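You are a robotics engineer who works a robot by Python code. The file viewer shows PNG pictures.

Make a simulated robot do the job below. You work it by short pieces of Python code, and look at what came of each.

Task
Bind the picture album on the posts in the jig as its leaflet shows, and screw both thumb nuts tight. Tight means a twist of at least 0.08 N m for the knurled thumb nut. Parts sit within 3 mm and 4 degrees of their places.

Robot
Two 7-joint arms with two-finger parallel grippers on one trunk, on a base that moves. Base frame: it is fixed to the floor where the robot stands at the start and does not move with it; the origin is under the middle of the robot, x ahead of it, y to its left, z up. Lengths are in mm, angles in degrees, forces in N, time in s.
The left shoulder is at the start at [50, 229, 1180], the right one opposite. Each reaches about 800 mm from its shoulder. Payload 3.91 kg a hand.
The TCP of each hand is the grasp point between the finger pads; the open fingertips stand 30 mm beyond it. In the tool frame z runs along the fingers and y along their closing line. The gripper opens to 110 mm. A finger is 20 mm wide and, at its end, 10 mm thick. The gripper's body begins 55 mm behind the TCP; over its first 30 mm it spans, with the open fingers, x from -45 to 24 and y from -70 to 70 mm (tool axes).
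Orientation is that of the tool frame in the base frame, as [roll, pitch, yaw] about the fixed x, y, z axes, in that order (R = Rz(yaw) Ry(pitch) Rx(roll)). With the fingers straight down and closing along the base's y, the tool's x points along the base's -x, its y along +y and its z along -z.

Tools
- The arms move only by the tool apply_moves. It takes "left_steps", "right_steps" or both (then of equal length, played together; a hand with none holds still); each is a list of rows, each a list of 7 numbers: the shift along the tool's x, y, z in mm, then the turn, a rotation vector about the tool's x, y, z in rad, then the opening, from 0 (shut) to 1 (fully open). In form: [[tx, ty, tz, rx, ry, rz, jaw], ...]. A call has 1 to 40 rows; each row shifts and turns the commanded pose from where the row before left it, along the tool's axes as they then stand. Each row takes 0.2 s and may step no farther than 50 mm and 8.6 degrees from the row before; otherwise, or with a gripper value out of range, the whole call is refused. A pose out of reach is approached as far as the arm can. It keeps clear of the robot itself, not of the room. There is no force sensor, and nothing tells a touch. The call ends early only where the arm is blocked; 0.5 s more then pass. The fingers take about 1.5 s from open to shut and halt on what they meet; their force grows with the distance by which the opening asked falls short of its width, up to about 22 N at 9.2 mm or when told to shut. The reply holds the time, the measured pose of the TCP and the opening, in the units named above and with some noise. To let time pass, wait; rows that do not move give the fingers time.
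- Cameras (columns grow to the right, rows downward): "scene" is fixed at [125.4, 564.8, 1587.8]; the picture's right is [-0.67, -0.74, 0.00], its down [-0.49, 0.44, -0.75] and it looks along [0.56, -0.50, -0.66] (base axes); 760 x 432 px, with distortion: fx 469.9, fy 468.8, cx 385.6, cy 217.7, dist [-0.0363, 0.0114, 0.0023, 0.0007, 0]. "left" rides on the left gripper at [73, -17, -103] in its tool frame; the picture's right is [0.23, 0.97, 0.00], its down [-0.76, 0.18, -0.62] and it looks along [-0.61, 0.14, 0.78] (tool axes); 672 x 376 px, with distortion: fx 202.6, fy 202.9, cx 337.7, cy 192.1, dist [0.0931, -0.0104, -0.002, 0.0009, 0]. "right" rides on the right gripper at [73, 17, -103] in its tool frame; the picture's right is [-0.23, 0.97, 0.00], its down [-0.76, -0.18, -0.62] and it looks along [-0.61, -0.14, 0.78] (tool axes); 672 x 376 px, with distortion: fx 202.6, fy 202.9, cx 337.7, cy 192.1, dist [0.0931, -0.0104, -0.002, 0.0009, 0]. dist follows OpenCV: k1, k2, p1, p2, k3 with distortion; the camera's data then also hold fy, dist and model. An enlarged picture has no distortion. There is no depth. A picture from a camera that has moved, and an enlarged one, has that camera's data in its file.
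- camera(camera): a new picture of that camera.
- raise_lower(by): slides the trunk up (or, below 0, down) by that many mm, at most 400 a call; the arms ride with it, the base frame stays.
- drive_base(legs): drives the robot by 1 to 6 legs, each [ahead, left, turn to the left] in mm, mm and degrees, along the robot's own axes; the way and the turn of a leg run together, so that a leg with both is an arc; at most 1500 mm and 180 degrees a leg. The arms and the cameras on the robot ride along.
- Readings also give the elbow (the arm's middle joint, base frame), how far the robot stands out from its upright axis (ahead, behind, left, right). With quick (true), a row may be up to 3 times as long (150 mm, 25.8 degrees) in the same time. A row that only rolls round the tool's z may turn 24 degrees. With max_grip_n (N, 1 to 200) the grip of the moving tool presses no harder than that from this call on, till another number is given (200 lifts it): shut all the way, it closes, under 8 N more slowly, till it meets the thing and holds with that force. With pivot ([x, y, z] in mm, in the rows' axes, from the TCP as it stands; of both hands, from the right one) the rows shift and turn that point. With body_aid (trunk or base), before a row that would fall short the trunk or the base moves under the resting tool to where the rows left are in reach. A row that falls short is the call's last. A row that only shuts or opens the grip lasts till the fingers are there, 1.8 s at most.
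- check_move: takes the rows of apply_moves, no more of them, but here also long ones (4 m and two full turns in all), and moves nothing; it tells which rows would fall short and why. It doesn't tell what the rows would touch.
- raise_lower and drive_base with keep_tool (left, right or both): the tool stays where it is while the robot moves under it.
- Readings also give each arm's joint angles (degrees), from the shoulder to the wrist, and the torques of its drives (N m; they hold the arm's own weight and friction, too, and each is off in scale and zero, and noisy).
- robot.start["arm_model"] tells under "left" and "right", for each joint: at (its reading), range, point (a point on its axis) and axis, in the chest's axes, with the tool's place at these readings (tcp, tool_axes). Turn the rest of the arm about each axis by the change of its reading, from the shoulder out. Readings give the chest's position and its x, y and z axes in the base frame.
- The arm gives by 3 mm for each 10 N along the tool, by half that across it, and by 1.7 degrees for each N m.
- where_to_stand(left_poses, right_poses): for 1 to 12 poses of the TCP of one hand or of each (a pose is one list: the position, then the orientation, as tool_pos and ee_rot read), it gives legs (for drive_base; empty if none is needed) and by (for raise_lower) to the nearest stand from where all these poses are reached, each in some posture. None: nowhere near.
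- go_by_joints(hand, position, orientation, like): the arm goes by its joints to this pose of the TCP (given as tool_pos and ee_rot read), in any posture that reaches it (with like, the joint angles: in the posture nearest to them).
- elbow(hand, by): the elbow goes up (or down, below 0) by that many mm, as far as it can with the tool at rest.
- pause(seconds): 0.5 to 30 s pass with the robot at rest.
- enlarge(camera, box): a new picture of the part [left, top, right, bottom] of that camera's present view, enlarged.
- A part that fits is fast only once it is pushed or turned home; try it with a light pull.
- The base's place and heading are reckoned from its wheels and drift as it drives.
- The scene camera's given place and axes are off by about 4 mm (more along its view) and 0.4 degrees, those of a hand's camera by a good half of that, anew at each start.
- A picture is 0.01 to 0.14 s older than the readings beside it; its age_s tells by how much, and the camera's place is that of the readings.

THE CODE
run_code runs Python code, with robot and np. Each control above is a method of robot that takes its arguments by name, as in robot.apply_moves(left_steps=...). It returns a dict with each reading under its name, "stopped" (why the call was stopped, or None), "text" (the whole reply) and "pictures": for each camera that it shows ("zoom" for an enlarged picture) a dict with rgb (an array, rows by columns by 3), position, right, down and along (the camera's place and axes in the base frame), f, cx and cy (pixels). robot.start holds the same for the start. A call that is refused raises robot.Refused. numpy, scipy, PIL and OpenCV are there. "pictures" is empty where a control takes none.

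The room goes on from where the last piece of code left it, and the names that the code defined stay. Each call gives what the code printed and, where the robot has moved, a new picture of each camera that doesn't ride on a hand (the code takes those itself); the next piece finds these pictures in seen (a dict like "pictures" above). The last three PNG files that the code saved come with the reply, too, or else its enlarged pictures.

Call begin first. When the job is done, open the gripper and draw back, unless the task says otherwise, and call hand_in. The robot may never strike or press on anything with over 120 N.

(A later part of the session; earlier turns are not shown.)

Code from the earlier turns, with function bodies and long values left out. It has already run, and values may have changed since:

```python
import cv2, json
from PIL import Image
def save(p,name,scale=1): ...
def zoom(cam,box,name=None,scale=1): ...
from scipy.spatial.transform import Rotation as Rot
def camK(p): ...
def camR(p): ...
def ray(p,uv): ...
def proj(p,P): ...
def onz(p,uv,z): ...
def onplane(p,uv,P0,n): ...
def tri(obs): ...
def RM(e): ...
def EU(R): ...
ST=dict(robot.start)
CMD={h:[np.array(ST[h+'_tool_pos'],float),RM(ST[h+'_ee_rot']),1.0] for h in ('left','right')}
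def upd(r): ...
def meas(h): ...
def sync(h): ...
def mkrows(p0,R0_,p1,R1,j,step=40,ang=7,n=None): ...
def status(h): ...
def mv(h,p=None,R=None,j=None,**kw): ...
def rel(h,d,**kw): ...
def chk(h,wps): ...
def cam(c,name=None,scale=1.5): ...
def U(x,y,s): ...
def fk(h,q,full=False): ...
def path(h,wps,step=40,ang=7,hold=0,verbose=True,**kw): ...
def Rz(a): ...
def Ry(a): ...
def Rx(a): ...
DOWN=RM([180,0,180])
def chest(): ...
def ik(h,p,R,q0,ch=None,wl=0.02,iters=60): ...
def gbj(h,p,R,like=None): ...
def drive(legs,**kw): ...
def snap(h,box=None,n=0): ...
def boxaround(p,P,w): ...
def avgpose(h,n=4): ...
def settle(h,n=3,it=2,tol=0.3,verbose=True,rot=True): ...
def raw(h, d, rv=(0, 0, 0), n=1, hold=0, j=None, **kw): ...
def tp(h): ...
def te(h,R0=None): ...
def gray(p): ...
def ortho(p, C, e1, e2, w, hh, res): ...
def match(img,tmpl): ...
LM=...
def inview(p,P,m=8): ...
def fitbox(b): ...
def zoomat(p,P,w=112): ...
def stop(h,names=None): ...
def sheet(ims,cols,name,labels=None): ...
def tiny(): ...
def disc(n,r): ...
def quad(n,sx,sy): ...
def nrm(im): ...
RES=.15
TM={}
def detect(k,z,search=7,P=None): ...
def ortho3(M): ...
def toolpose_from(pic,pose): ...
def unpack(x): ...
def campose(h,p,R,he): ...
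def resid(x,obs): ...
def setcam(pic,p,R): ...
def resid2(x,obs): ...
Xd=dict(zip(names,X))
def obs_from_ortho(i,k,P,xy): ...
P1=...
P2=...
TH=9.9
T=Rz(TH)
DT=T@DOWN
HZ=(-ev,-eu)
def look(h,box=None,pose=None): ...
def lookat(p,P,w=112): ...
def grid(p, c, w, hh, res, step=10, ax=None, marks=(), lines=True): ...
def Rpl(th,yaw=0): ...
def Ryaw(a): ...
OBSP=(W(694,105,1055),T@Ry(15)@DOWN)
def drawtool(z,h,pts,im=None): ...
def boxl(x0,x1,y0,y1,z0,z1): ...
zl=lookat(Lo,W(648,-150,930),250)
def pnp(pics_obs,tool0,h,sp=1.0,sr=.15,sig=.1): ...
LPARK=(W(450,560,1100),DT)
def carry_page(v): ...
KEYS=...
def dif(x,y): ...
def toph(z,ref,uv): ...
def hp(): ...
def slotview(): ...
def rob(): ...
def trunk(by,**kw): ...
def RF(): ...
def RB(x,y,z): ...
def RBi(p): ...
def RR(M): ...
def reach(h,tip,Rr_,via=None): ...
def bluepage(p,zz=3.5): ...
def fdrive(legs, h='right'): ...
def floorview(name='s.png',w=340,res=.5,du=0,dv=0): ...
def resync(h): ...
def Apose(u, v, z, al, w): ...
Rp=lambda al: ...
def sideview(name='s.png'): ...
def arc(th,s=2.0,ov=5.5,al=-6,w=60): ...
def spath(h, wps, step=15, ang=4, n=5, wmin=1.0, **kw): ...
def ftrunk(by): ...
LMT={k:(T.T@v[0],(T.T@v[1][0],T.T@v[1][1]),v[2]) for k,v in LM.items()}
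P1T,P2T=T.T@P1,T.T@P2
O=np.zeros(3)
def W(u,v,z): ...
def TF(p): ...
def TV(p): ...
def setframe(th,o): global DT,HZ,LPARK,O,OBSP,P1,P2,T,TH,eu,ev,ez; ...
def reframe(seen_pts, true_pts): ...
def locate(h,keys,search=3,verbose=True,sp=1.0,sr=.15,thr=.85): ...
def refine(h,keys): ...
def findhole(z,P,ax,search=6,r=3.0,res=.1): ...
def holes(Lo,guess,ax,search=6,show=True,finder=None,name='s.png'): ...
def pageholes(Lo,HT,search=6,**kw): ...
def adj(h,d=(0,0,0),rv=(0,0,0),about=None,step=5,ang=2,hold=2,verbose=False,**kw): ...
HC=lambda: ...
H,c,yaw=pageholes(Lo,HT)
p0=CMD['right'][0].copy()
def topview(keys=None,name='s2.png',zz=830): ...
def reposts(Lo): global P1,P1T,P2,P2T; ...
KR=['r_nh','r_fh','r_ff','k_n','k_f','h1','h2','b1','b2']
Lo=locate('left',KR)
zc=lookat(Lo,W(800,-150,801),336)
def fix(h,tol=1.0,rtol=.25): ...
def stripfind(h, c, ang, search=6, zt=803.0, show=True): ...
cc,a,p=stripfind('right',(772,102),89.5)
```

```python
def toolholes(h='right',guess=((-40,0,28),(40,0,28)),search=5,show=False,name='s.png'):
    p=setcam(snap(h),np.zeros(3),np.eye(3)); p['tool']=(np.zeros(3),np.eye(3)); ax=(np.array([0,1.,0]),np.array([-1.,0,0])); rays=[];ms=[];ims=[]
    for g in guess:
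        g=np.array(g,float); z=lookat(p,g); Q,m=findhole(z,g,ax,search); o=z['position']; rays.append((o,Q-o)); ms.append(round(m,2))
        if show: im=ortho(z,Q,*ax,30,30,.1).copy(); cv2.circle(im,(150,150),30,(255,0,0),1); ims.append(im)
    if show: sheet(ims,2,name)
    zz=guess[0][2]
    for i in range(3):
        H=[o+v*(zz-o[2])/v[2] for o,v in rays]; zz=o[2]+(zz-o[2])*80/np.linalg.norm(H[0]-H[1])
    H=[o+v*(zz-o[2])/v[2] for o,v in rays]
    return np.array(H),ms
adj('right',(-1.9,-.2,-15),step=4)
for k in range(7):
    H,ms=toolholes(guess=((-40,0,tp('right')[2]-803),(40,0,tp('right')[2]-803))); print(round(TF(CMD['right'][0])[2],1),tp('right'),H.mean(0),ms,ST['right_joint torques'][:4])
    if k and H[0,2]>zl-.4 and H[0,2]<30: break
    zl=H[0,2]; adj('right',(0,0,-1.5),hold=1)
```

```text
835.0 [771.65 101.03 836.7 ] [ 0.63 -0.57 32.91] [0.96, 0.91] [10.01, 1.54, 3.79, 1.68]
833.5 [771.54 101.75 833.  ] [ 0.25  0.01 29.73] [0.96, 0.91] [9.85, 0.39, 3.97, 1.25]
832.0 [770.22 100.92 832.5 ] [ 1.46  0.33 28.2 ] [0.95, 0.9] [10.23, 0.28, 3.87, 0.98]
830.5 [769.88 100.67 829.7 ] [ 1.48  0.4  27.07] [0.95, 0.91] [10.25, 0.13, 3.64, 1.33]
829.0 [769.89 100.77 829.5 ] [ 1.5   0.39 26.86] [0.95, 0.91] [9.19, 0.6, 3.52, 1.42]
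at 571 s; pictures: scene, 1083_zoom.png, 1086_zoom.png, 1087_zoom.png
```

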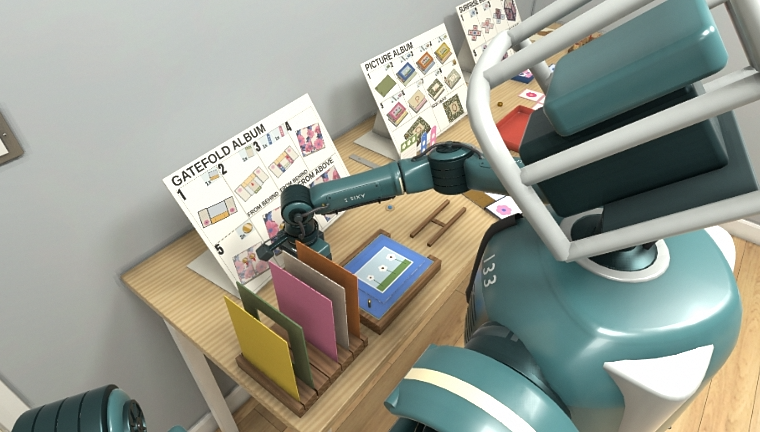

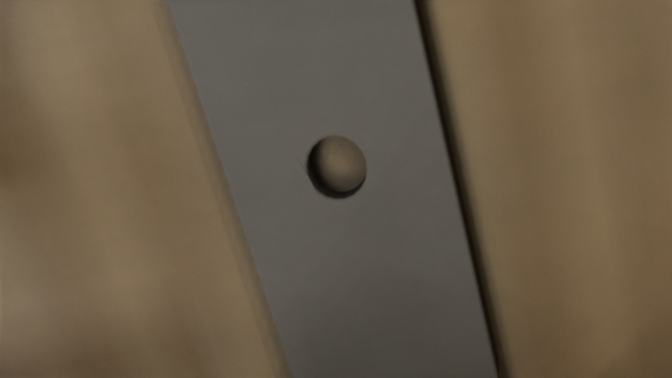

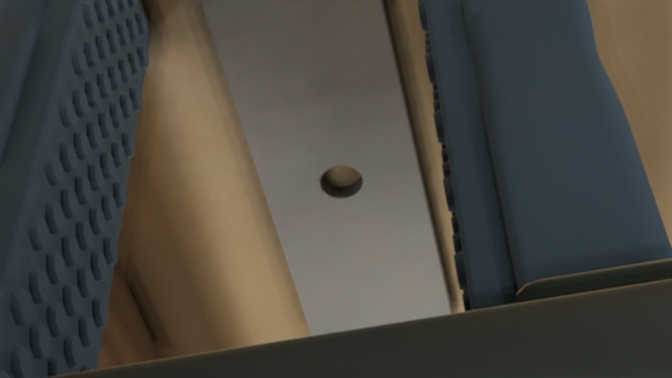

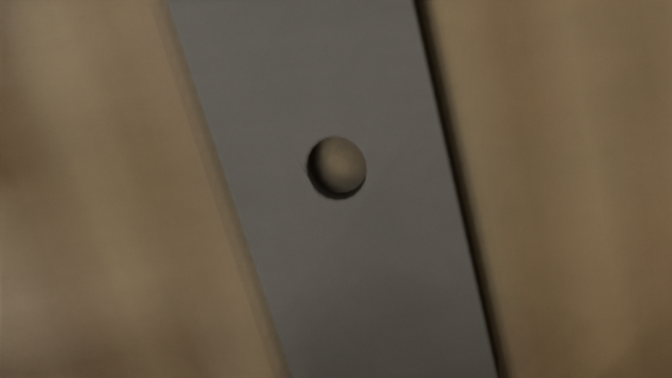

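```python
adj('right',(0,0,.7),hold=1)
mv('right',None,None,0.0,hold=4,max_grip_n=14)
H,ms=toolholes(guess=((-38.5,0,27),(41.5,0,27))); print(H,ms)
adj('right',(0,0,15),step=3); status('right')
H,ms=toolholes(guess=H,show=True); print(H,ms)
```

```text
t=573.3 right pos [767.2 204.5 829.5] rot [-180.     0.    97.5] w 21.4 err [-0.17 -1.15 -0.2 ] [-0.   0.   0.3] stop None
[[-38.65  -0.71  26.86]
 [ 41.35  -0.46  26.86]] [0.79, 0.92]
t=574.8 right pos [769.2 205.2 845.9] rot [180.    0.   97.4] w 21.4 err [ 1.83 -0.45  1.2 ] [-0.  -0.   0.2] stop None
[[-38.61  -0.66  26.85]
 [ 41.39  -0.45  26.85]] [0.83, 0.98]
at 575 s; pictures: scene, s.png
```

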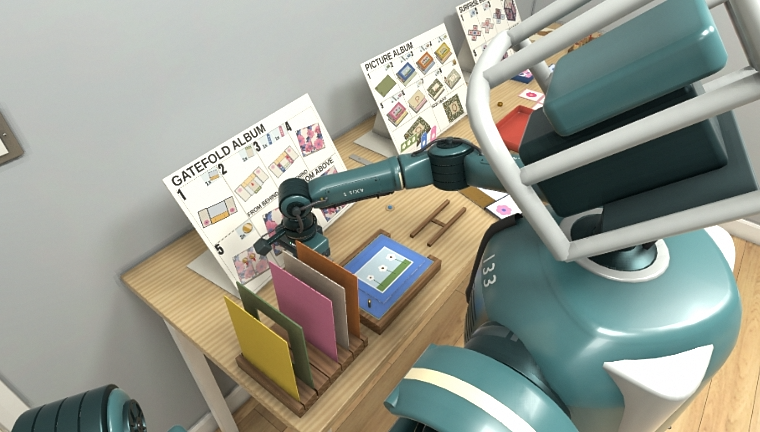

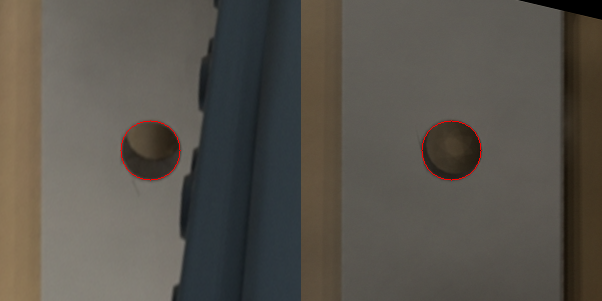

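```python
HT=[H[0],H[1]]
def Rst(al): return T@Rx(al)@DOWN
def forhole(c,R): return W(*c)-R@HC(),R
PC=(P1T+P2T)/2
ok=spath('right',[(W(772,102,905),None),(W(740,0,910),None),(W(660,0,910),Ryaw(0)),forhole(PC+[0,-22,11],Rst(8))],step=20,ang=6,n=6,wmin=15)
print(fix('right'),ST['right_joint angles'])
p=look('right'); save(p,'r.png',1.5)
H,ms=toolholes(guess=HT); print(H,ms)
```

```text
w [21.4, 21.4, 21.4, 21.4, 21.4]
t=583.1 right pos [654.9 154.7 890.3] rot [ 172.    -0.3 -172.2] w 21.4 err [2.18 0.25 0.23] [-0.04  0.3   0.1 ] stop None
(array([-1.5 ,  0.24,  0.52]), array([-0.07, -0.26, -0.13])) [73.9, 33.9, -87.7, 102.6, -101.8, 79.1, -111.3]
[[-38.43  -0.53  26.53]
 [ 41.57  -0.33  26.53]] [0.92, 0.98]
at 584 s; pictures: scene, r.png
```

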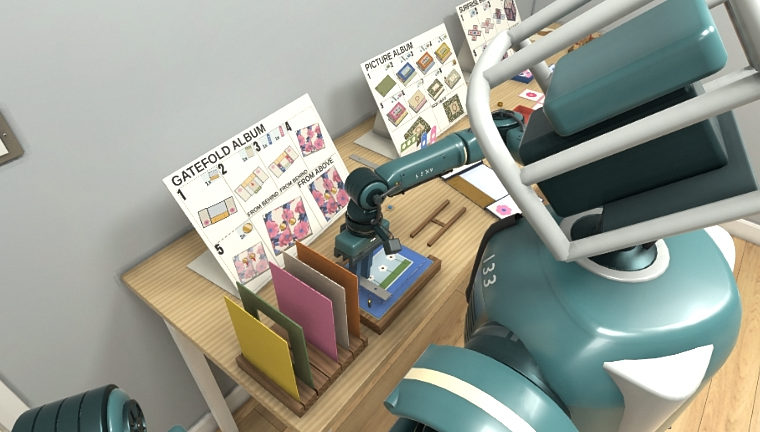

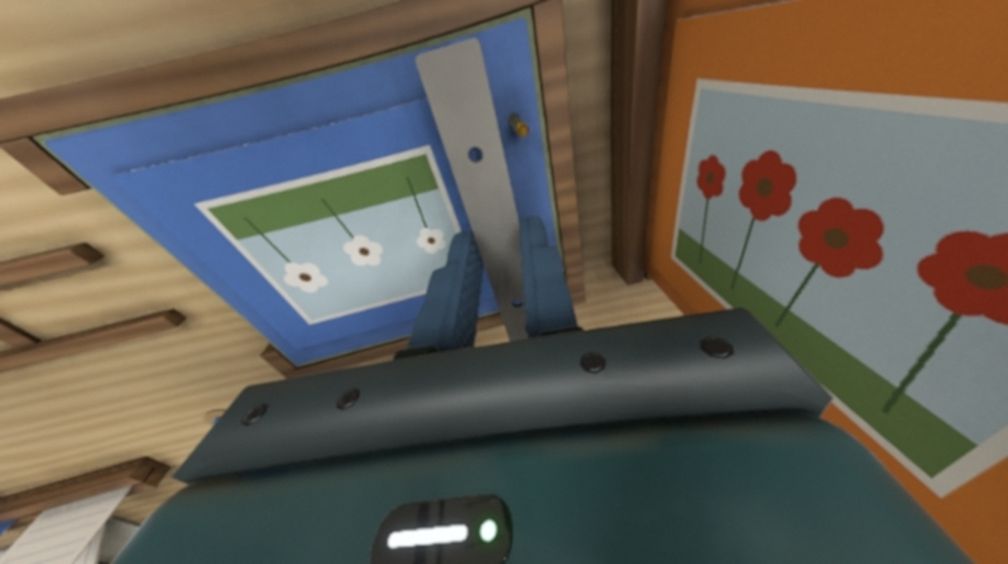

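```python
for k in ('o1','o2','o3','fl'): LMT[k]=(Rz(9.9).T@Xd[k],)+LMT[k][1:]
setframe(TH,O)
def addlm(k,z,P,sz,ax=None):
    ax=ax or HZ; LMT[k]=(TF(P),(TV(ax[0]),TV(ax[1])),sz); LM[k]=(np.array(P),ax,sz); TM[k]=ortho(z,P,*ax,sz,sz,RES)
p=locate('right',['r_nh','r_fh','r_ff','p1','o1','o3','fl','k_f'],thr=.75)
print(TF(p['tool'][0]),TF(CMD['right'][0]))
z=lookat(p,P1); Image.fromarray(grid(z,TF(P1),30,30,.1,5,marks=[TF(P1)],lines=False)).save('s.png')
```

```text
loc right ['o1', 'o3', 'k_f'] corr [-0.46 -0.06  1.48 -0.3   0.56 -0.21] res [0.01 0.58 0.44]
[650.33  65.96 891.05] [649.63  66.43 890.07]
at 584 s; pictures: s.png
```

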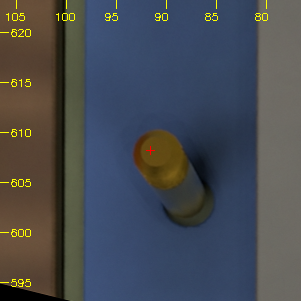

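```python
uvp=proj(z,W(607.95,90.85,852.5))[0]
def nearview(name='s.png',show=True):
    p=look('right'); tpz,R=p['tool']; Hn=tpz+R@HT[1]; Hf=tpz+R@HT[0]
    z=lookat(p,(Hn+P1)/2); z2=lookat(p,Hf)
    a=grid(z,(*TF(Hn)[:2],P1T[2]),24,24,.06,2,marks=[TF(Hn)],lines=False)
    b=grid(z2,(*TF(Hf)[:2],TF(Hf)[2]),24,24,.06,2,marks=[TF(Hf)],lines=False)
    sheet([a,b],2,name); dv=TV(Hf-Hn)
    print('near hole',TF(Hn),'height over tip',round(TF(Hn)[2]-P1T[2],1),'dir',dv,'cam',TF(p['position']))
    return p,z
p2=look('right'); z2=setcam(z,*p2['tool']); Pm=TF(onz(z2,uvp,852.5)); Hn=TF(p2['tool'][0]+p2['tool'][1]@HT[1]); dv=TV(p2['tool'][1]@(HT[0]-HT[1]))
print(Pm,Hn,dv)
adj('right',(Pm[0]-Hn[0],Pm[1]-Hn[1],0),(0,0,-np.degrees(dv[1]/80)),HT[1],step=5,hold=0)
adj('right',(0,0,852.5+6-Hn[2]),step=2)
p,z=nearview(); status('right')
```

```text
[608.31  90.72 852.5 ] [609.43  69.15 862.85] [80.   -0.05  0.08]
near hole [607.02  91.96 860.25] height over tip 7.8 dir [80.   -0.02  0.08] cam [575.48  94.4  990.5 ]
t=586.0 right pos [648.2 176.3 888. ] rot [ 172.3    0.1 -172.3] w 21.4 err [-0.52  0.59  2.28] [-0.28 -0.14 -0.04] stop None
at 586 s; pictures: scene, s.png
```

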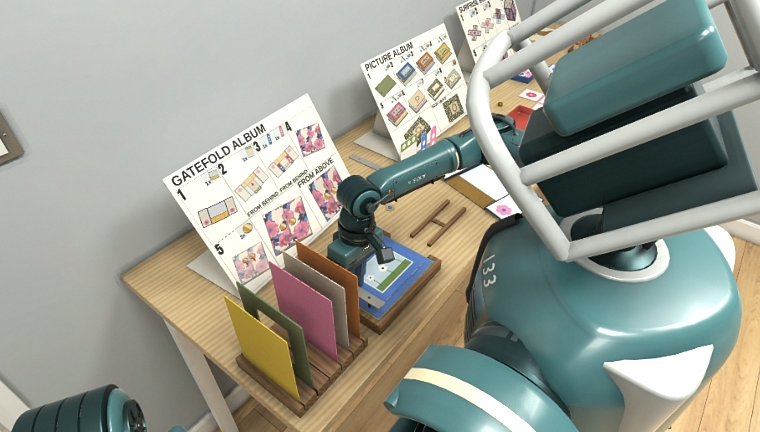

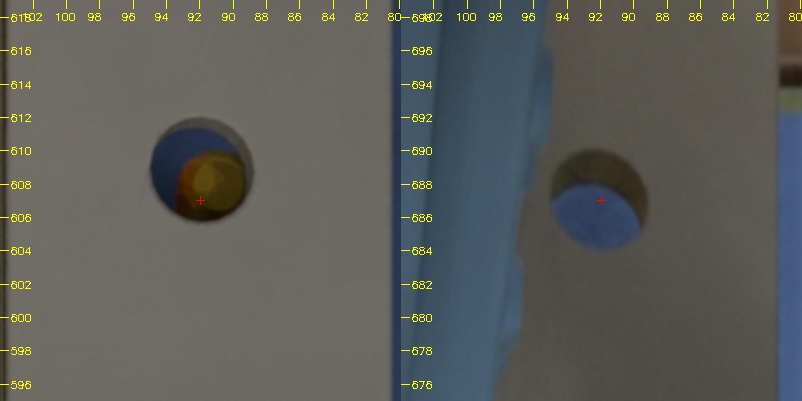

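```python
adj('right',(1.1,-1.0,-3.5),step=2)
p,z=nearview(); status('right')
```

```text
near hole [608.29  91.29 855.25] height over tip 2.8 dir [80.    0.04  0.14] cam [576.64  93.45 985.47]
t=586.9 right pos [649.1 176.5 882.1] rot [ 172.1    0.1 -172.1] w 21.4 err [-0.85  1.64 -0.12] [-0.09 -0.11  0.16] stop None
at 587 s; pictures: scene, s.png
```

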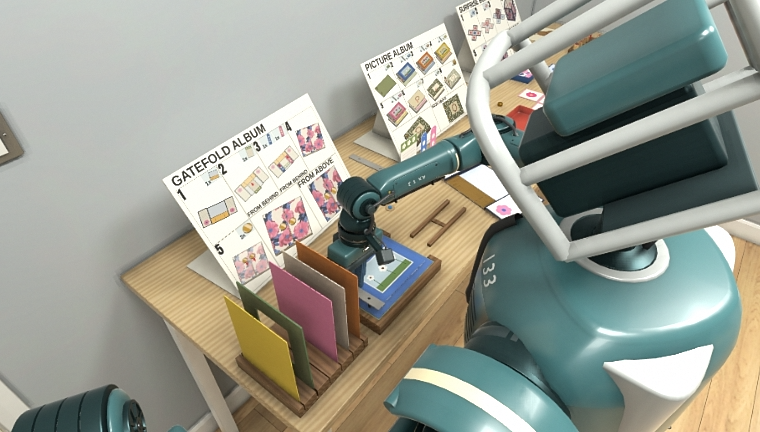

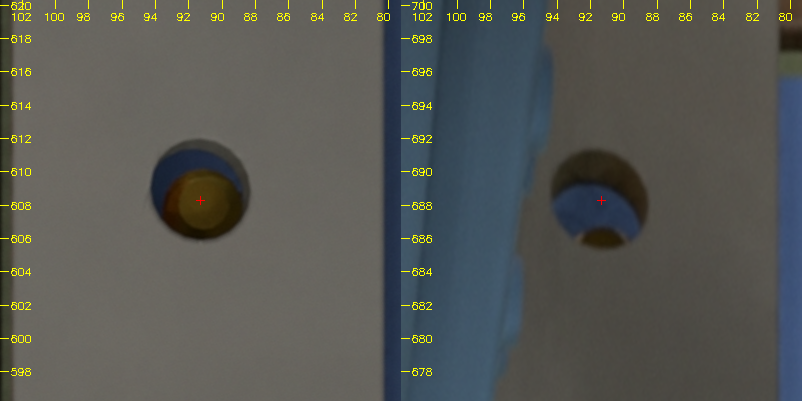

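```python
adj('right',(0,-.1,-8),step=1.5)
p,z=nearview(); status('right'); print(ST['right_joint torques'])
```

```text
near hole [608.13  91.09 848.5 ] height over tip -4.0 dir [80.   -0.04  0.16] cam [576.46  93.33 978.71]
t=588.6 right pos [649.1 175.7 875.1] rot [ 172.1    0.2 -172.2] w 21.4 err [-0.86  0.94  0.88] [-0.07 -0.21  0.06] stop None
[8.45, 1.38, 4.48, 1.47, 0.0, -0.08, 0.0]
at 589 s; pictures: scene, s.png
```

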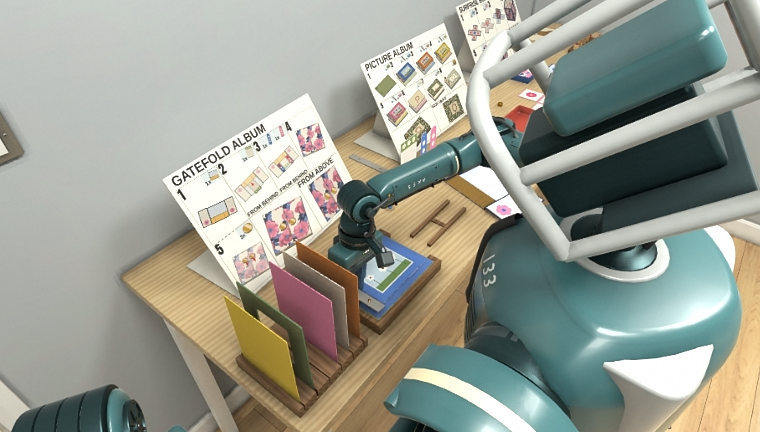

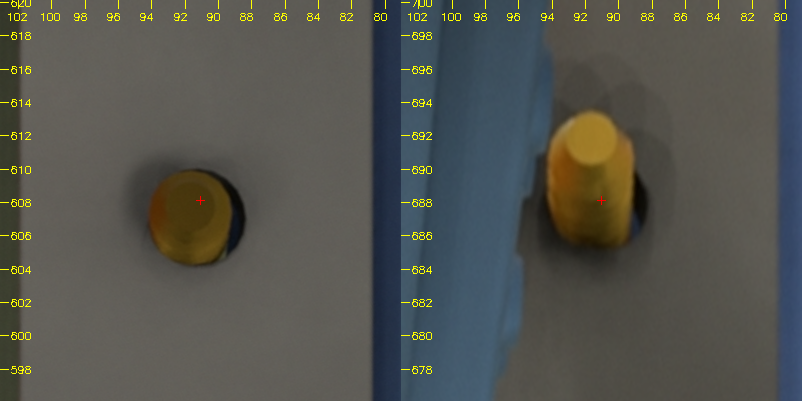

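```python
adj('right',(0,.3,-10),step=2); status('right')
mv('right',None,None,32/110,hold=3,max_grip_n=200)
adj('right',(0,-5,35),step=8,hold=0)
mv('right',W(620,20,960),DT,1.0,step=20,hold=3)
p=look('right'); z=lookat(p,W(648,80,832),260); save(z,'r.png',1.5)
save(zoom('scene',[345,270,400,325]),'z1.png',1)
```

```text
t=590.3 right pos [649.4 176.1 865.2] rot [ 172.1    0.2 -172.2] w 21.4 err [-0.52  1.04  0.98] [-0.07 -0.21  0.06] stop None
t=591.5 right pos [649.5 176.2 865.5] rot [ 171.9    0.4 -172.1] w 31.7 err [-0.42  1.14  1.28] [ 0.15 -0.38  0.16] stop None
t=594.6 right pos [629.7 104.3 959.2] rot [-180.     0.3 -172.6] w 109.9 err [ 0.12 -0.17 -0.8 ] [ 0.04 -0.3  -0.3 ] stop None
at 595 s; pictures: scene, r.png, z1.png
```

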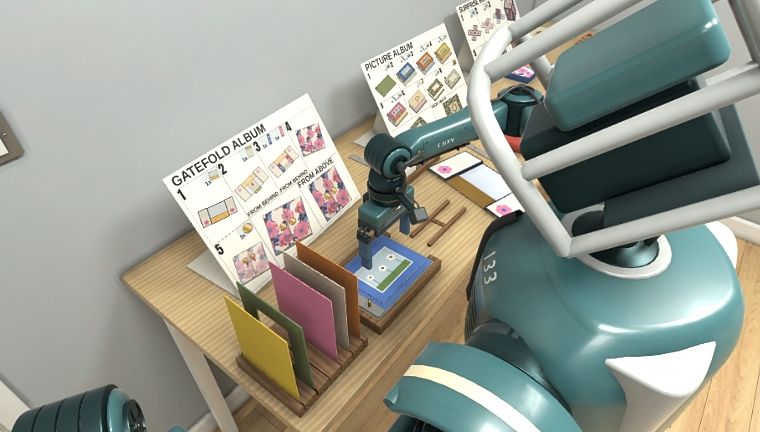

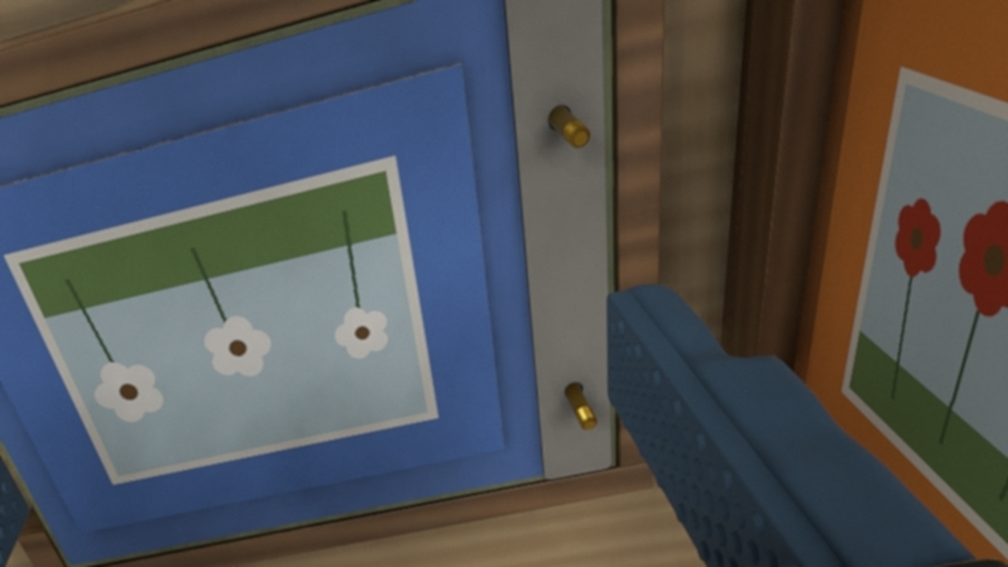

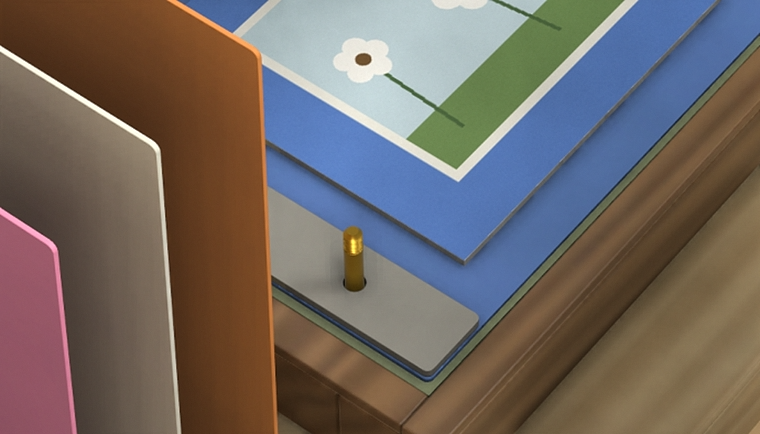

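```python
def overpage(v,zz=1040):
    path('right',[(W(630,min(v-60,60),1060),DT,14/110),(W(647,v,1070),T@Rx(1)@DOWN),(W(647,v,zz),)],step=25,hold=1,verbose=False)
    fix('right')
    p=look('right'); z=lookat(p,W(610,v,1001),200); t=TF(p['tool'][0]); print('tool',t)
    Image.fromarray(grid(z,(610,v,1001),50,90,.15,5,marks=[t,t-[30,0,0],t-[60,0,0]],lines=False)).save('s.png')
overpage(158)
```

```text
tool [ 648.85  157.3  1039.75]
at 598 s; pictures: scene, s.png
```

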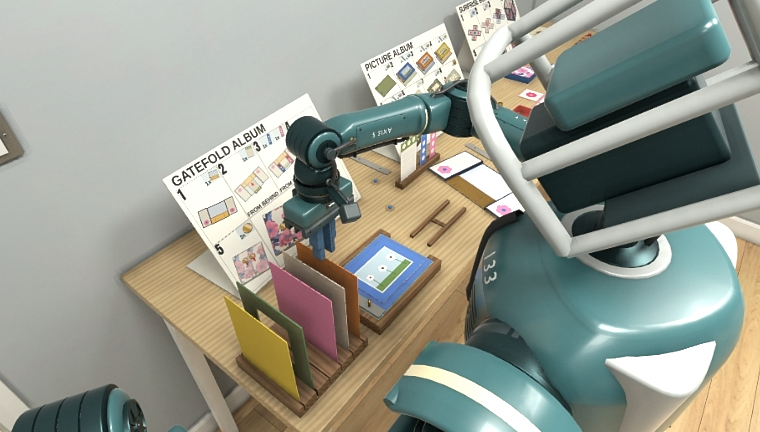

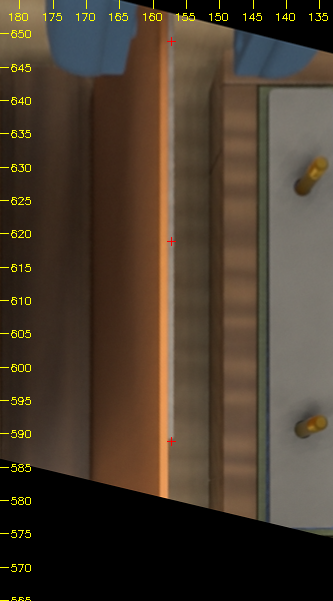

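```python
def grippage(dv=0,depth=46,top=1001):
    p0=TF(CMD['right'][0]); mv('right',W(p0[0],p0[1]+dv,top-depth+30),step=10,verbose=False)
    mv('right',None,None,0.0,hold=2)
    return spath('right',[(W(p0[0],p0[1]+dv-.5,top-depth+30+32),None)],step=7,wmin=.5)
ok=grippage(.3)
ok=ok and spath('right',[(W(647,157,1050),DT),(W(648,-40,1050),Ryaw(-20))],step=14,ang=3.5)
ok=ok and spath('right',[(W(648,-90,1050),Ryaw(-179.9))],step=14,ang=4)
ok=ok and spath('right',[(W(648,-120,1020),Rpl(50)),(W(648,-130,940),Rpl(10))],step=12,ang=3.5)
print(ST['right_joint angles'])
```

```text
t=600.7 right pos [637.4 244.8 984. ] rot [ 179.2   -0.2 -172.5] w 2.9 err [-0.4  -0.34 -1.  ] [-0.22  0.17 -0.2 ] stop None
w [2.9]
t=602.2 right pos [ 638.7  243.3 1015.3] rot [ 178.7   -0.2 -172.7] w 2.9 err [ 0.83 -1.35 -1.7 ] [ 0.27  0.24 -0.4 ] stop None
w [2.9, 2.9, 2.9, 2.9]
t=607.5 right pos [ 666.4   48.  1048.7] rot [179.6  -0.3 167.7] w 2.9 err [ 1.03 -0.77 -1.3 ] [ 0.45  0.21 -0.  ] stop None
w [2.9, 2.9, 2.9, 2.9, 2.9, 2.9, 2.9, 2.9]
t=619.1 right pos [ 672.8   -2.7 1048.8] rot [-179.8    0.2    7.5] w 2.9 err [ 0.72 -1.92 -1.2 ] [ 0.17  0.22 -0.3 ] stop None
w [2.9, 2.9, 2.9, 2.9, 2.9]
t=626.1 right pos [676.7 -41.8 939.1] rot [-99.8   0.    7.4] w 2.9 err [-0.74 -1.38 -0.9 ] [ 0.2   0.03 -0.3 ] stop None
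[48.4, 67.2, -72.6, 78.8, -15.6, 75.0, -22.2]
at 626 s; pictures: scene
```

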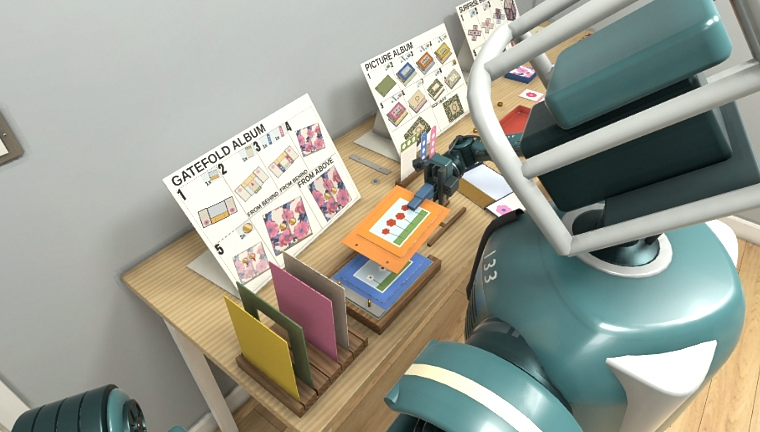

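```python
KR=['r_nh','r_fh','r_ff','k_n','k_f','b1','b2']
def observe():
    path('left',[(W(560,300,1100),DT),OBSP],verbose=False); fix('left')
    Lo=locate('left',KR); reposts(Lo); return Lo
def approach(zh=166,ytop=-.5):
    global HT,H,c,yaw,Lo
    HT=[(-40,ytop,zh),(40,ytop,zh)]
    H,c,yaw=pageholes(Lo,HT,10)
    p,R=look('right')['tool']; HT=[R.T@(h_-p) for h_ in H]; print(HT)
    adj('right',(-c[0],-c[1],30-c[2]),(0,0,-yaw),HC(),step=10)
    adj('right',(0,0,-21),step=5)
    Lo=locate('left',KR,verbose=False); H,c,yaw=pageholes(Lo,HT)
    adj('right',(-c[0],-c[1],3.8-c[2]),(0,0,-yaw),HC(),step=2)
    Lo=locate('left',KR); H,c,yaw=pageholes(Lo,HT); status('right')
Lo=observe()
approach()
```

```text
loc left ['r_nh', 'r_fh', 'k_n', 'k_f', 'b1', 'b2'] corr [ 0.17  0.76  0.39  0.06 -0.11  0.01] res [0.1  1.25 0.06 0.04 0.07 0.02]
p1 0.98 [608.52  91.86 852.5 ]
p2 0.91 [688.51  91.8  852.32]
holes [0.99, 0.99] centre err [ -0.53 -59.02  57.65] yaw err 0.22
[array([-40.89,   0.35, 166.11]), array([ 39.11,   0.29, 166.25])]
holes [0.88, 0.85] centre err [0.27 1.04 9.44] yaw err 0.26
loc left ['r_nh', 'k_n', 'k_f', 'b1', 'b2'] corr [-0.01  0.85  0.41  0.08 -0.11  0.02] res [0.04 0.02 0.04 0.08 0.04]
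holes [0.88, 0.85] centre err [ 1.06 -0.67  2.45] yaw err 0.7
t=634.8 right pos [668.8  16.8 884.7] rot [-99.8   0.1   6.9] w 2.9 err [ 0.25 -0.08 -1.01] [ 0.19  0.12 -0.32] stop None
at 635 s; pictures: scene, s.png
```

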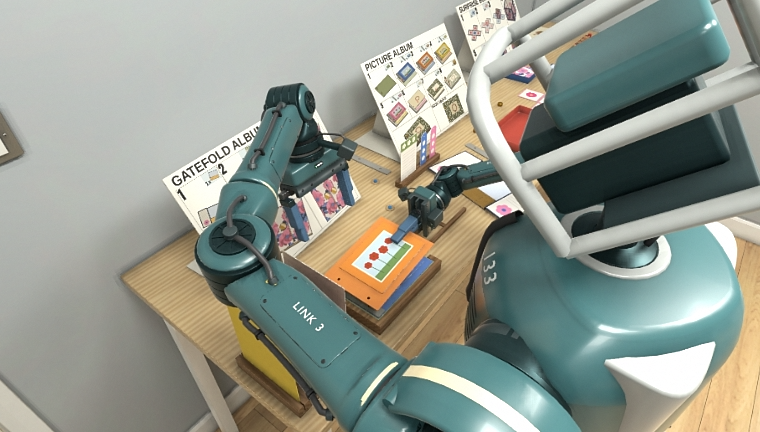

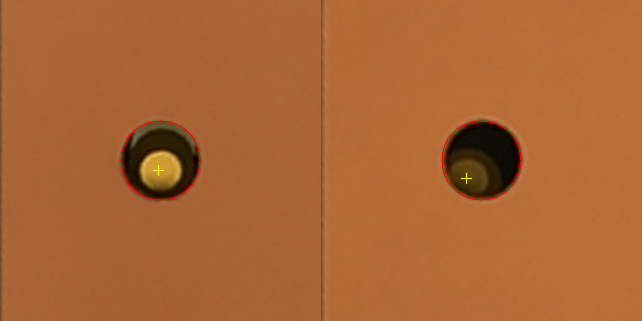

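```python
_holes=holes
def holes(*a,**k):
    H,c,y=_holes(*a,**k); return H,c,-y
yaw=-yaw
adj('right',(-c[0],-c[1],3.8-c[2]),(0,0,-yaw),HC(),step=2)
Lo=locate('left',KR,verbose=False); H,c,yaw=pageholes(Lo,HT); status('right')
```

```text
holes [0.88, 0.86] centre err [-1.    0.43  3.99] yaw err -0.09
t=635.6 right pos [669.7  17.2 884.6] rot [-99.9   0.    7.6] w 2.9 err [ 0.3  -0.47 -2.46] [ 0.1   0.01 -0.32] stop None
at 636 s; pictures: scene, s.png
```

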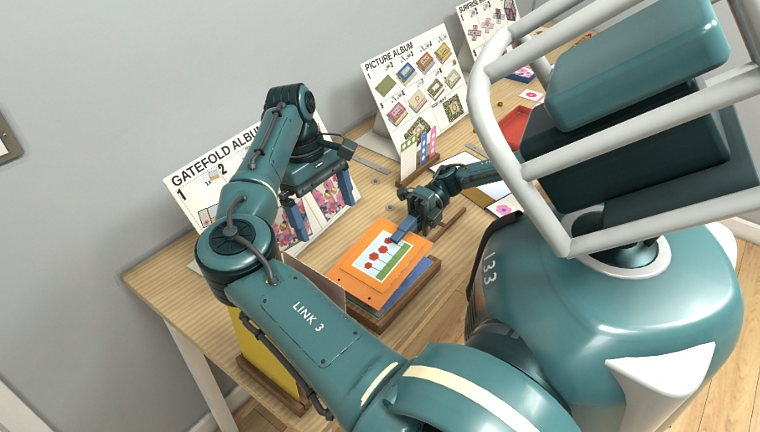

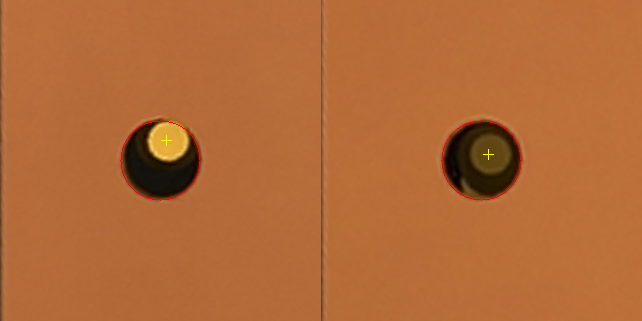

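```python
def align(zt=3.3,n=6,tol=.55):
    global H,c,yaw,Lo
    for i in range(n):
        if np.hypot(c[0],c[1])<tol and abs(yaw)<.35 and c[2]<5: return True
        adj('right',(-c[0]*.75,-c[1]*.75,(zt-c[2])*.7),(0,0,-yaw*.7 if abs(yaw)>.2 else 0),HC(),step=2)
        Lo=locate('left',KR,verbose=False); H,c,yaw=pageholes(Lo,HT)
    return False
def thread(dz=-7.5):
    global H,c,yaw,Lo
    adj('right',(-c[0]*.5,-c[1]*.5,dz),step=1.5)
    Lo=locate('left',KR,verbose=False); H,c,yaw=pageholes(Lo,HT); status('right'); print(ST['right_joint torques'])
if align(): thread()
```

```text
holes [0.88, 0.85] centre err [0.5  0.02 3.93] yaw err -0.09
holes [0.71, 0.77] centre err [ 0.38  0.38 -3.07] yaw err -0.25
t=637.9 right pos [671.2  18.  877.3] rot [-99.8   0.    7.7] w 2.9 err [ 1.26  0.58 -1.77] [ 0.2   0.03 -0.22] stop None
[6.06, 7.28, 4.47, 2.26, 1.2, 0.15, 0.03]
at 638 s; pictures: scene, s.png
```

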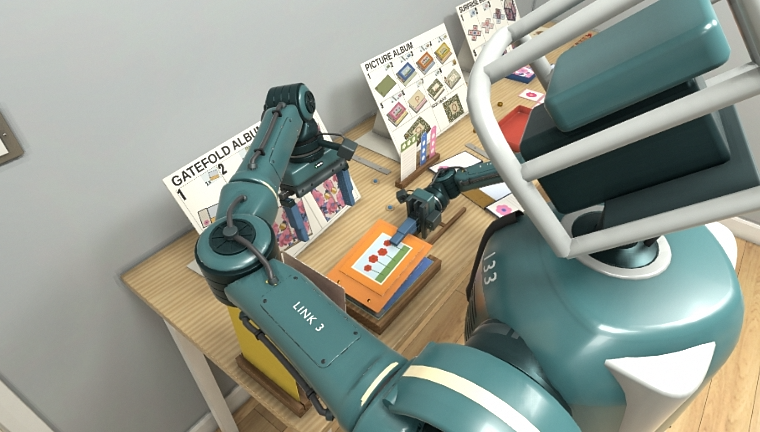

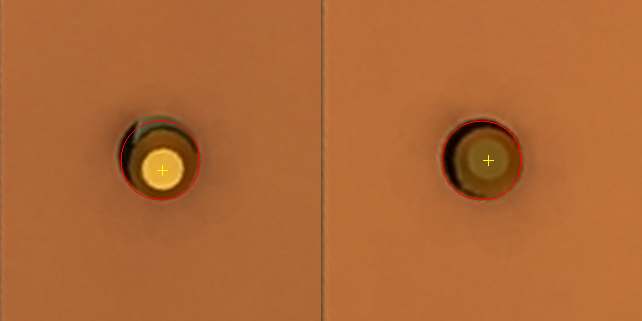

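```python
def release(stack,down=-5):
    adj('right',(-c[0]*.5,-c[1]*.5,down),step=1.5); zt=look('right')['tool'][0][2]; print('TCP z',zt)
    wm=min(56,2*(zt-15-stack-2)/.985); print('wmax',wm)
    for w in (7,12): mv('right',None,None,w/110,hold=2,verbose=False)
    mv('right',None,None,20/110,hold=2)
    za=zoom('scene',[335,235,445,335])
    p0=CMD['right'][0].copy(); f=lambda x: (20+(wm-20)*x)/110
    path('right',[(p0+T@[0,-10,0],None,f(.2)),(p0+T@[0,-22,0],None,f(.42)),(p0+T@[0,-30,0],None,f(.72)),(p0+T@[0,-38,0],None,f(1)),(p0+T@[0,-62,0],None,f(1))],step=4,hold=2)
    path('right',[(p0+T@[0,-70,70],None,50/110)],step=15,verbose=False)
    zb=zoom('scene',[335,235,445,335]); sheet([za['rgb'],zb['rgb']],2,'z1.png')
    return topview(KR,zz=stack+2)
Lo=release(831.5)
```

```text
TCP z 872.4507497824662
wmax 48.630964025312146
t=642.2 right pos [669.9  19.  872.2] rot [-100.     0.1    7.7] w 20.1 err [ 0.12  1.8  -1.87] [-0.01  0.1  -0.22] stop None
t=646.3 right pos [678.  -44.3 873.1] rot [-100.     0.1    7.6] w 48.4 err [-0.09 -0.06 -0.97] [-0.01  0.1  -0.32] stop None
loc left ['r_nh', 'r_fh', 'r_ff', 'k_n', 'k_f', 'b1', 'b2'] corr [ 0.2   0.72  0.59  0.1  -0.08  0.01] res [0.06 1.25 0.11 0.04 0.11 0.08 0.02]
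at 648 s; pictures: scene, z1.png, s2.png
```

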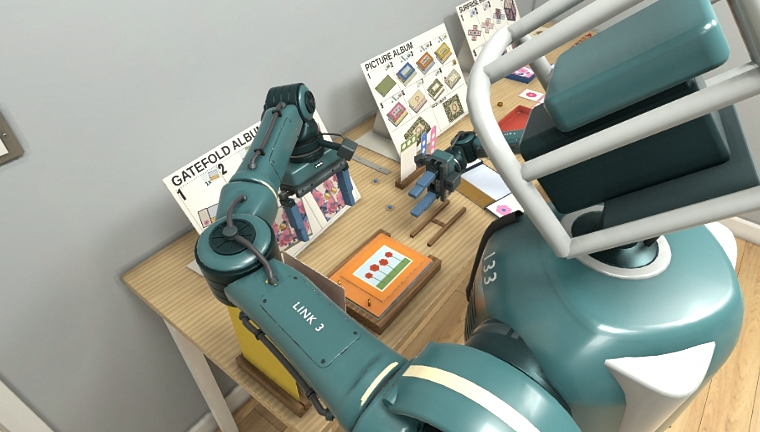

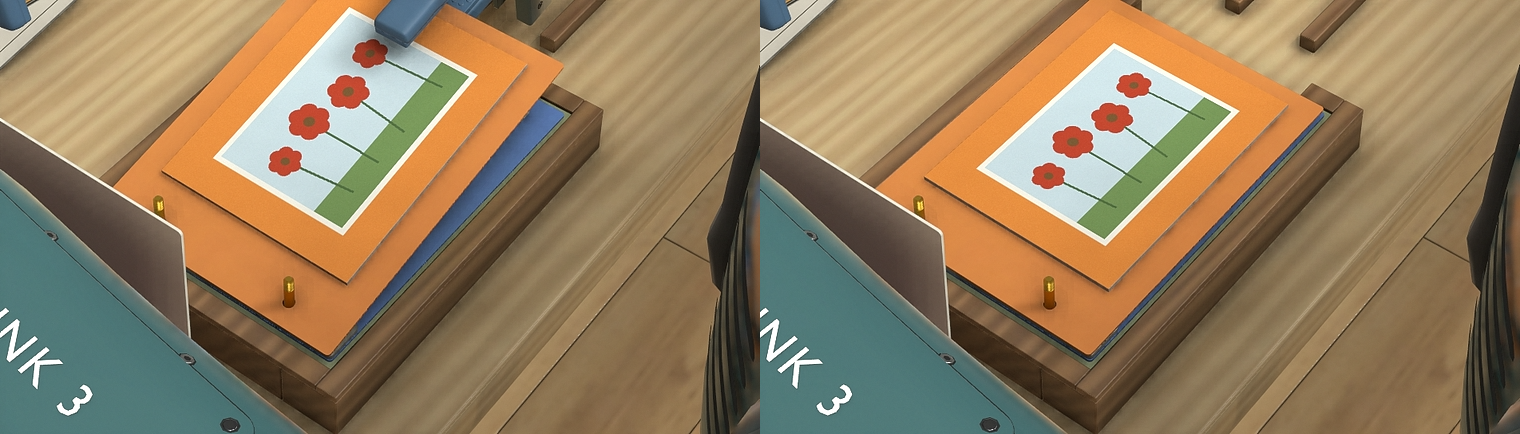

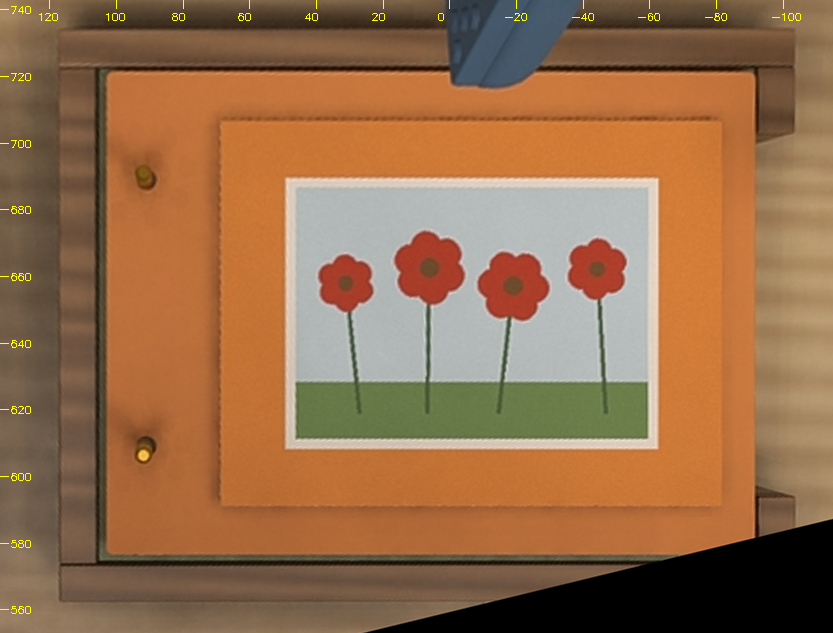

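```python
Lo=locate('left',['r_nh','r_ff','k_n','k_f','b1','b2','p1','p2'])
addlm('r_fh',lookat(Lo,LM['r_fh'][0]),LM['r_fh'][0],16)
JC=(650,20,828.5); JT=ortho(lookat(Lo,W(648,20,828),336),W(*JC),*HZ,280,200,.5)
a,b=np.meshgrid(JC[1]-(np.arange(JT.shape[1])-JT.shape[1]//2)*.5,JC[0]-(np.arange(JT.shape[0])-JT.shape[0]//2)*.5)
JM=((~((a<108)&(a>-98)&(b>570)&(b<727)))&(JT.sum(2)>0)&~((a<10)&(a>-75)&(b>700))&(a<145)).astype(np.uint8)
def autoreframe(keys=None):
    p=look('left'); z=lookat(p,W(648,20,828),400); best=None
    for d in np.arange(-3,3.1,.75):
        Q=Rz(d); ax=(Q@HZ[0],Q@HZ[1]); im=ortho(z,W(*JC),*ax,360,280,.5)
        r=cv2.matchTemplate(im.astype(np.float32),JT.astype(np.float32),cv2.TM_CCOEFF_NORMED,mask=np.repeat(JM[...,None],3,2).astype(np.float32)); r[~np.isfinite(r)]=-1
        _,m,_,(x,y)=cv2.minMaxLoc(r)
        if best is None or m>best[0]: best=(m,d,W(*JC)+ax[0]*(x-(r.shape[1]-1)/2)*.5+ax[1]*(y-(r.shape[0]-1)/2)*.5)
    m,d,C=best; print('coarse',round(m,2),d,TF(C)-JC)
    o=C-Rz(TH+d)@np.array(JC); o[2]=0; setframe(TH+d,o)
    mv('left',*OBSP,verbose=False); fix('left')
    refine('left',keys or KR); print(rob())
def goto(u,v,hd=0):
    (u0,v0),h0=rob(); d=Rz(-h0)@np.array([u-u0,v-v0,0])
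    legs=[[float(d[0]),float(d[1]),0]]
    if abs(hd-h0)>1.0: legs.append([0,0,float(hd-h0)])
    fdrive(legs)
path('left',[(W(560,300,1100),DT),(RB(300,330,1100),DT)])
path('right',[(W(640,-130,1040),Rpl(50)),(W(620,-100,1100),Ryaw(-179),1.0),(W(620,-80,1100),Ryaw(-90)),(W(620,-80,1100),DT)],step=30)
goto(270,-100)
mv('right',W(760,-330,1080),DT); print(ST['right_joint angles'])
p=look('right'); save(p,'r.png',1.5)
z=lookat(p,W(920,-330,803),200); Image.fromarray(grid(z,(910,-330,803),260,280,.35,20,lines=False)).save('s.png')
```

```text
loc left ['r_nh', 'r_ff', 'k_n', 'k_f', 'b1', 'b2', 'p1'] corr [ 0.12  0.72  0.52  0.09 -0.09  0.02] res [0.03 0.11 0.06 0.06 0.07 0.01 0.05]
t=650.8 left pos [ 461.9  550.6 1099.5] rot [-179.8    0.3 -172.5] w 109.9 err [ 1.07  2.28 -0.5 ] [-0.16 -0.32 -0.2 ] stop None
t=658.7 right pos [ 643.3    5.  1098.3] rot [ 179.7    0.  -172.5] w 109.5 err [ 0.31 -0.37 -1.7 ] [ 0.3   0.04 -0.2 ] stop None
None (array([269.22, -99.64]), np.float64(0.2973024530931587)) 1178.9
t=661.6 right pos [ 730.2 -234.  1099.3] rot [ 179.7   -0.1 -172.8] w 109.5 err [ 0.17 -0.34 -0.7 ] [ 0.28  0.14 -0.49] stop None
t=662.6 right pos [ 817.6 -224.2 1079.3] rot [ 179.8   -0.3 -172.7] w 109.5 err [ 2.37 -0.6  -0.7 ] [ 0.16  0.32 -0.4 ] stop None
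[94.4, 45.5, -80.3, 91.9, -86.1, 102.8, -132.1]
at 663 s; pictures: scene, r.png, s.png
```

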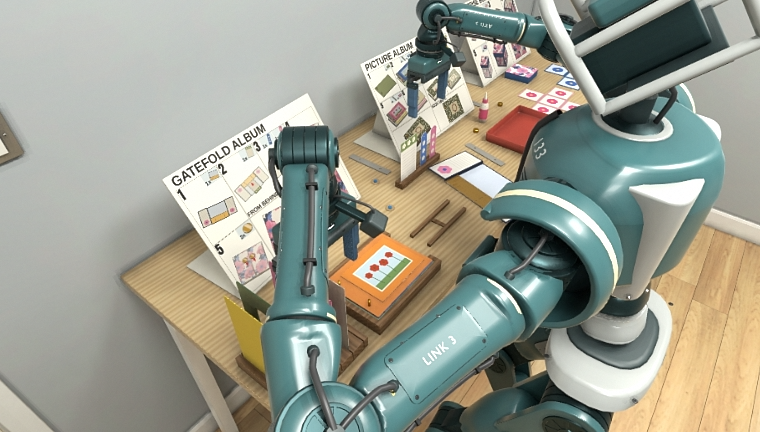

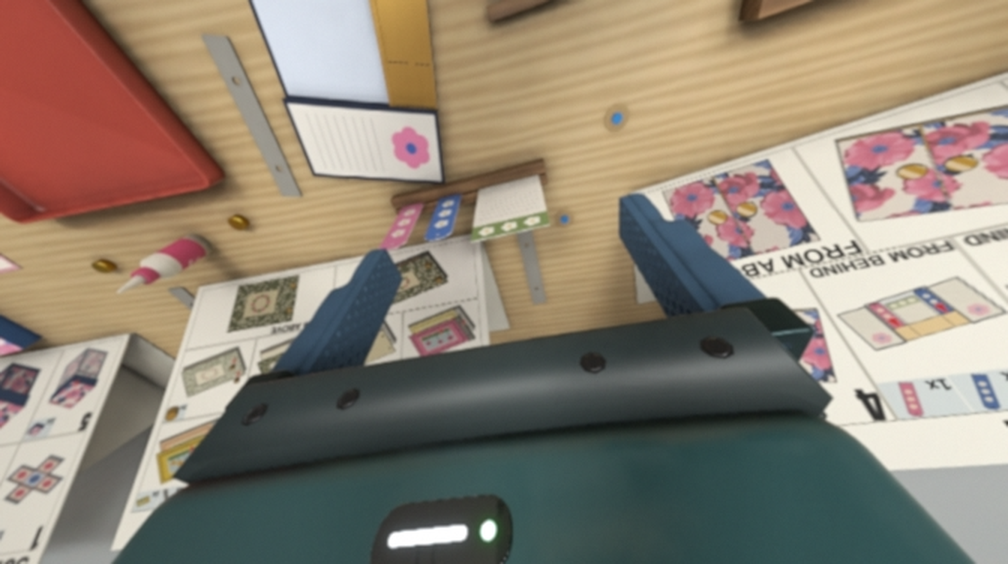

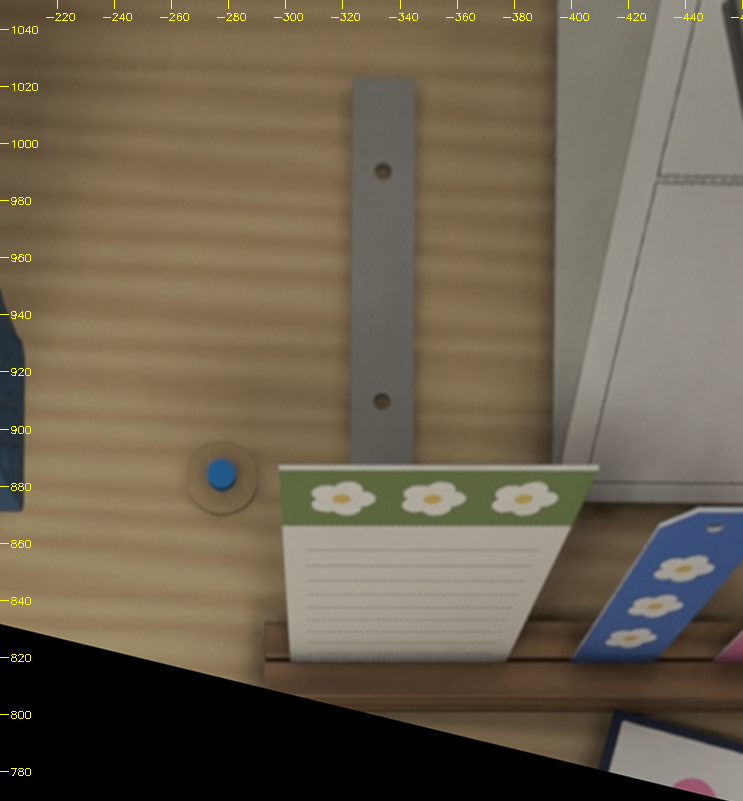

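```python
mv('right',W(700,-330,1100),DT,verbose=False)
fdrive([[0,-30,0],[0,0,25]])
print(chk('right',[(W(850,-300,1050),DT),(W(950,-315,950),DT),(W(950,-318,828),DT)]))
```

```text
None (array([ 267.36, -129.05]), np.float64(25.197302453093158)) 1181.0
t=666.4 right pos [ 789.2  -47.3 1098. ] rot [ 179.7   -0.1 -147.7] w 109.5 err [-0.26  3.32 -2.  ] [ 0.2   0.25 -0.49] stop None
every row is in reach
at 666 s; pictures: scene
```

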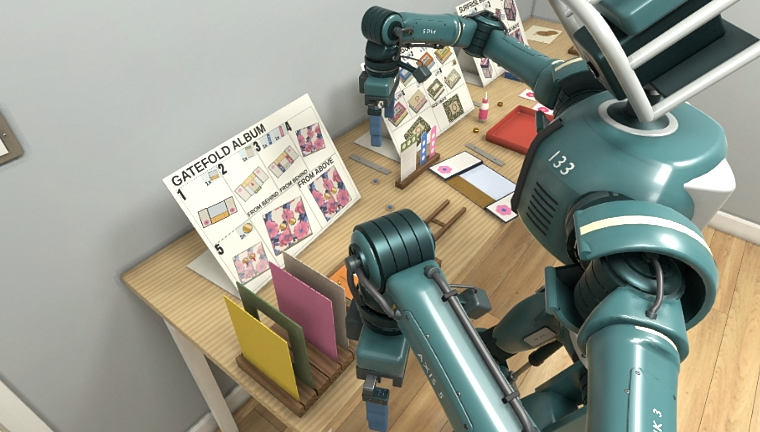

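```python
path('right',[(W(820,-300,1060),DT,62/110),(W(900,-300,1000),DT)],step=25,hold=1); fix('right')
cc,a,p=stripfind('right',(950,-334),0,search=14,show=False)
z=lookat(p,W(950,-350,803),260); Image.fromarray(grid(z,(950,-340,803),220,200,.35,20,lines=False)).save('s.png'); print(TF(p['position']),TF(ST['right_elbow']))
```

```text
t=669.4 right pos [ 947.5 -174.3  998.3] rot [ 179.7   -0.2 -172.5] w 61.9 err [-2.45  0.81 -1.7 ] [ 0.27  0.24 -0.2 ] stop None
strip [0.95, 0.95] [ 948.36 -333.44  803.  ] ang -0.27 spacing 80.03 tool [ 900.01 -299.31  999.98]
[ 827.04 -279.15 1101.62] [ 665.88 -489.22 1173.  ]
at 670 s; pictures: scene, s.png
```

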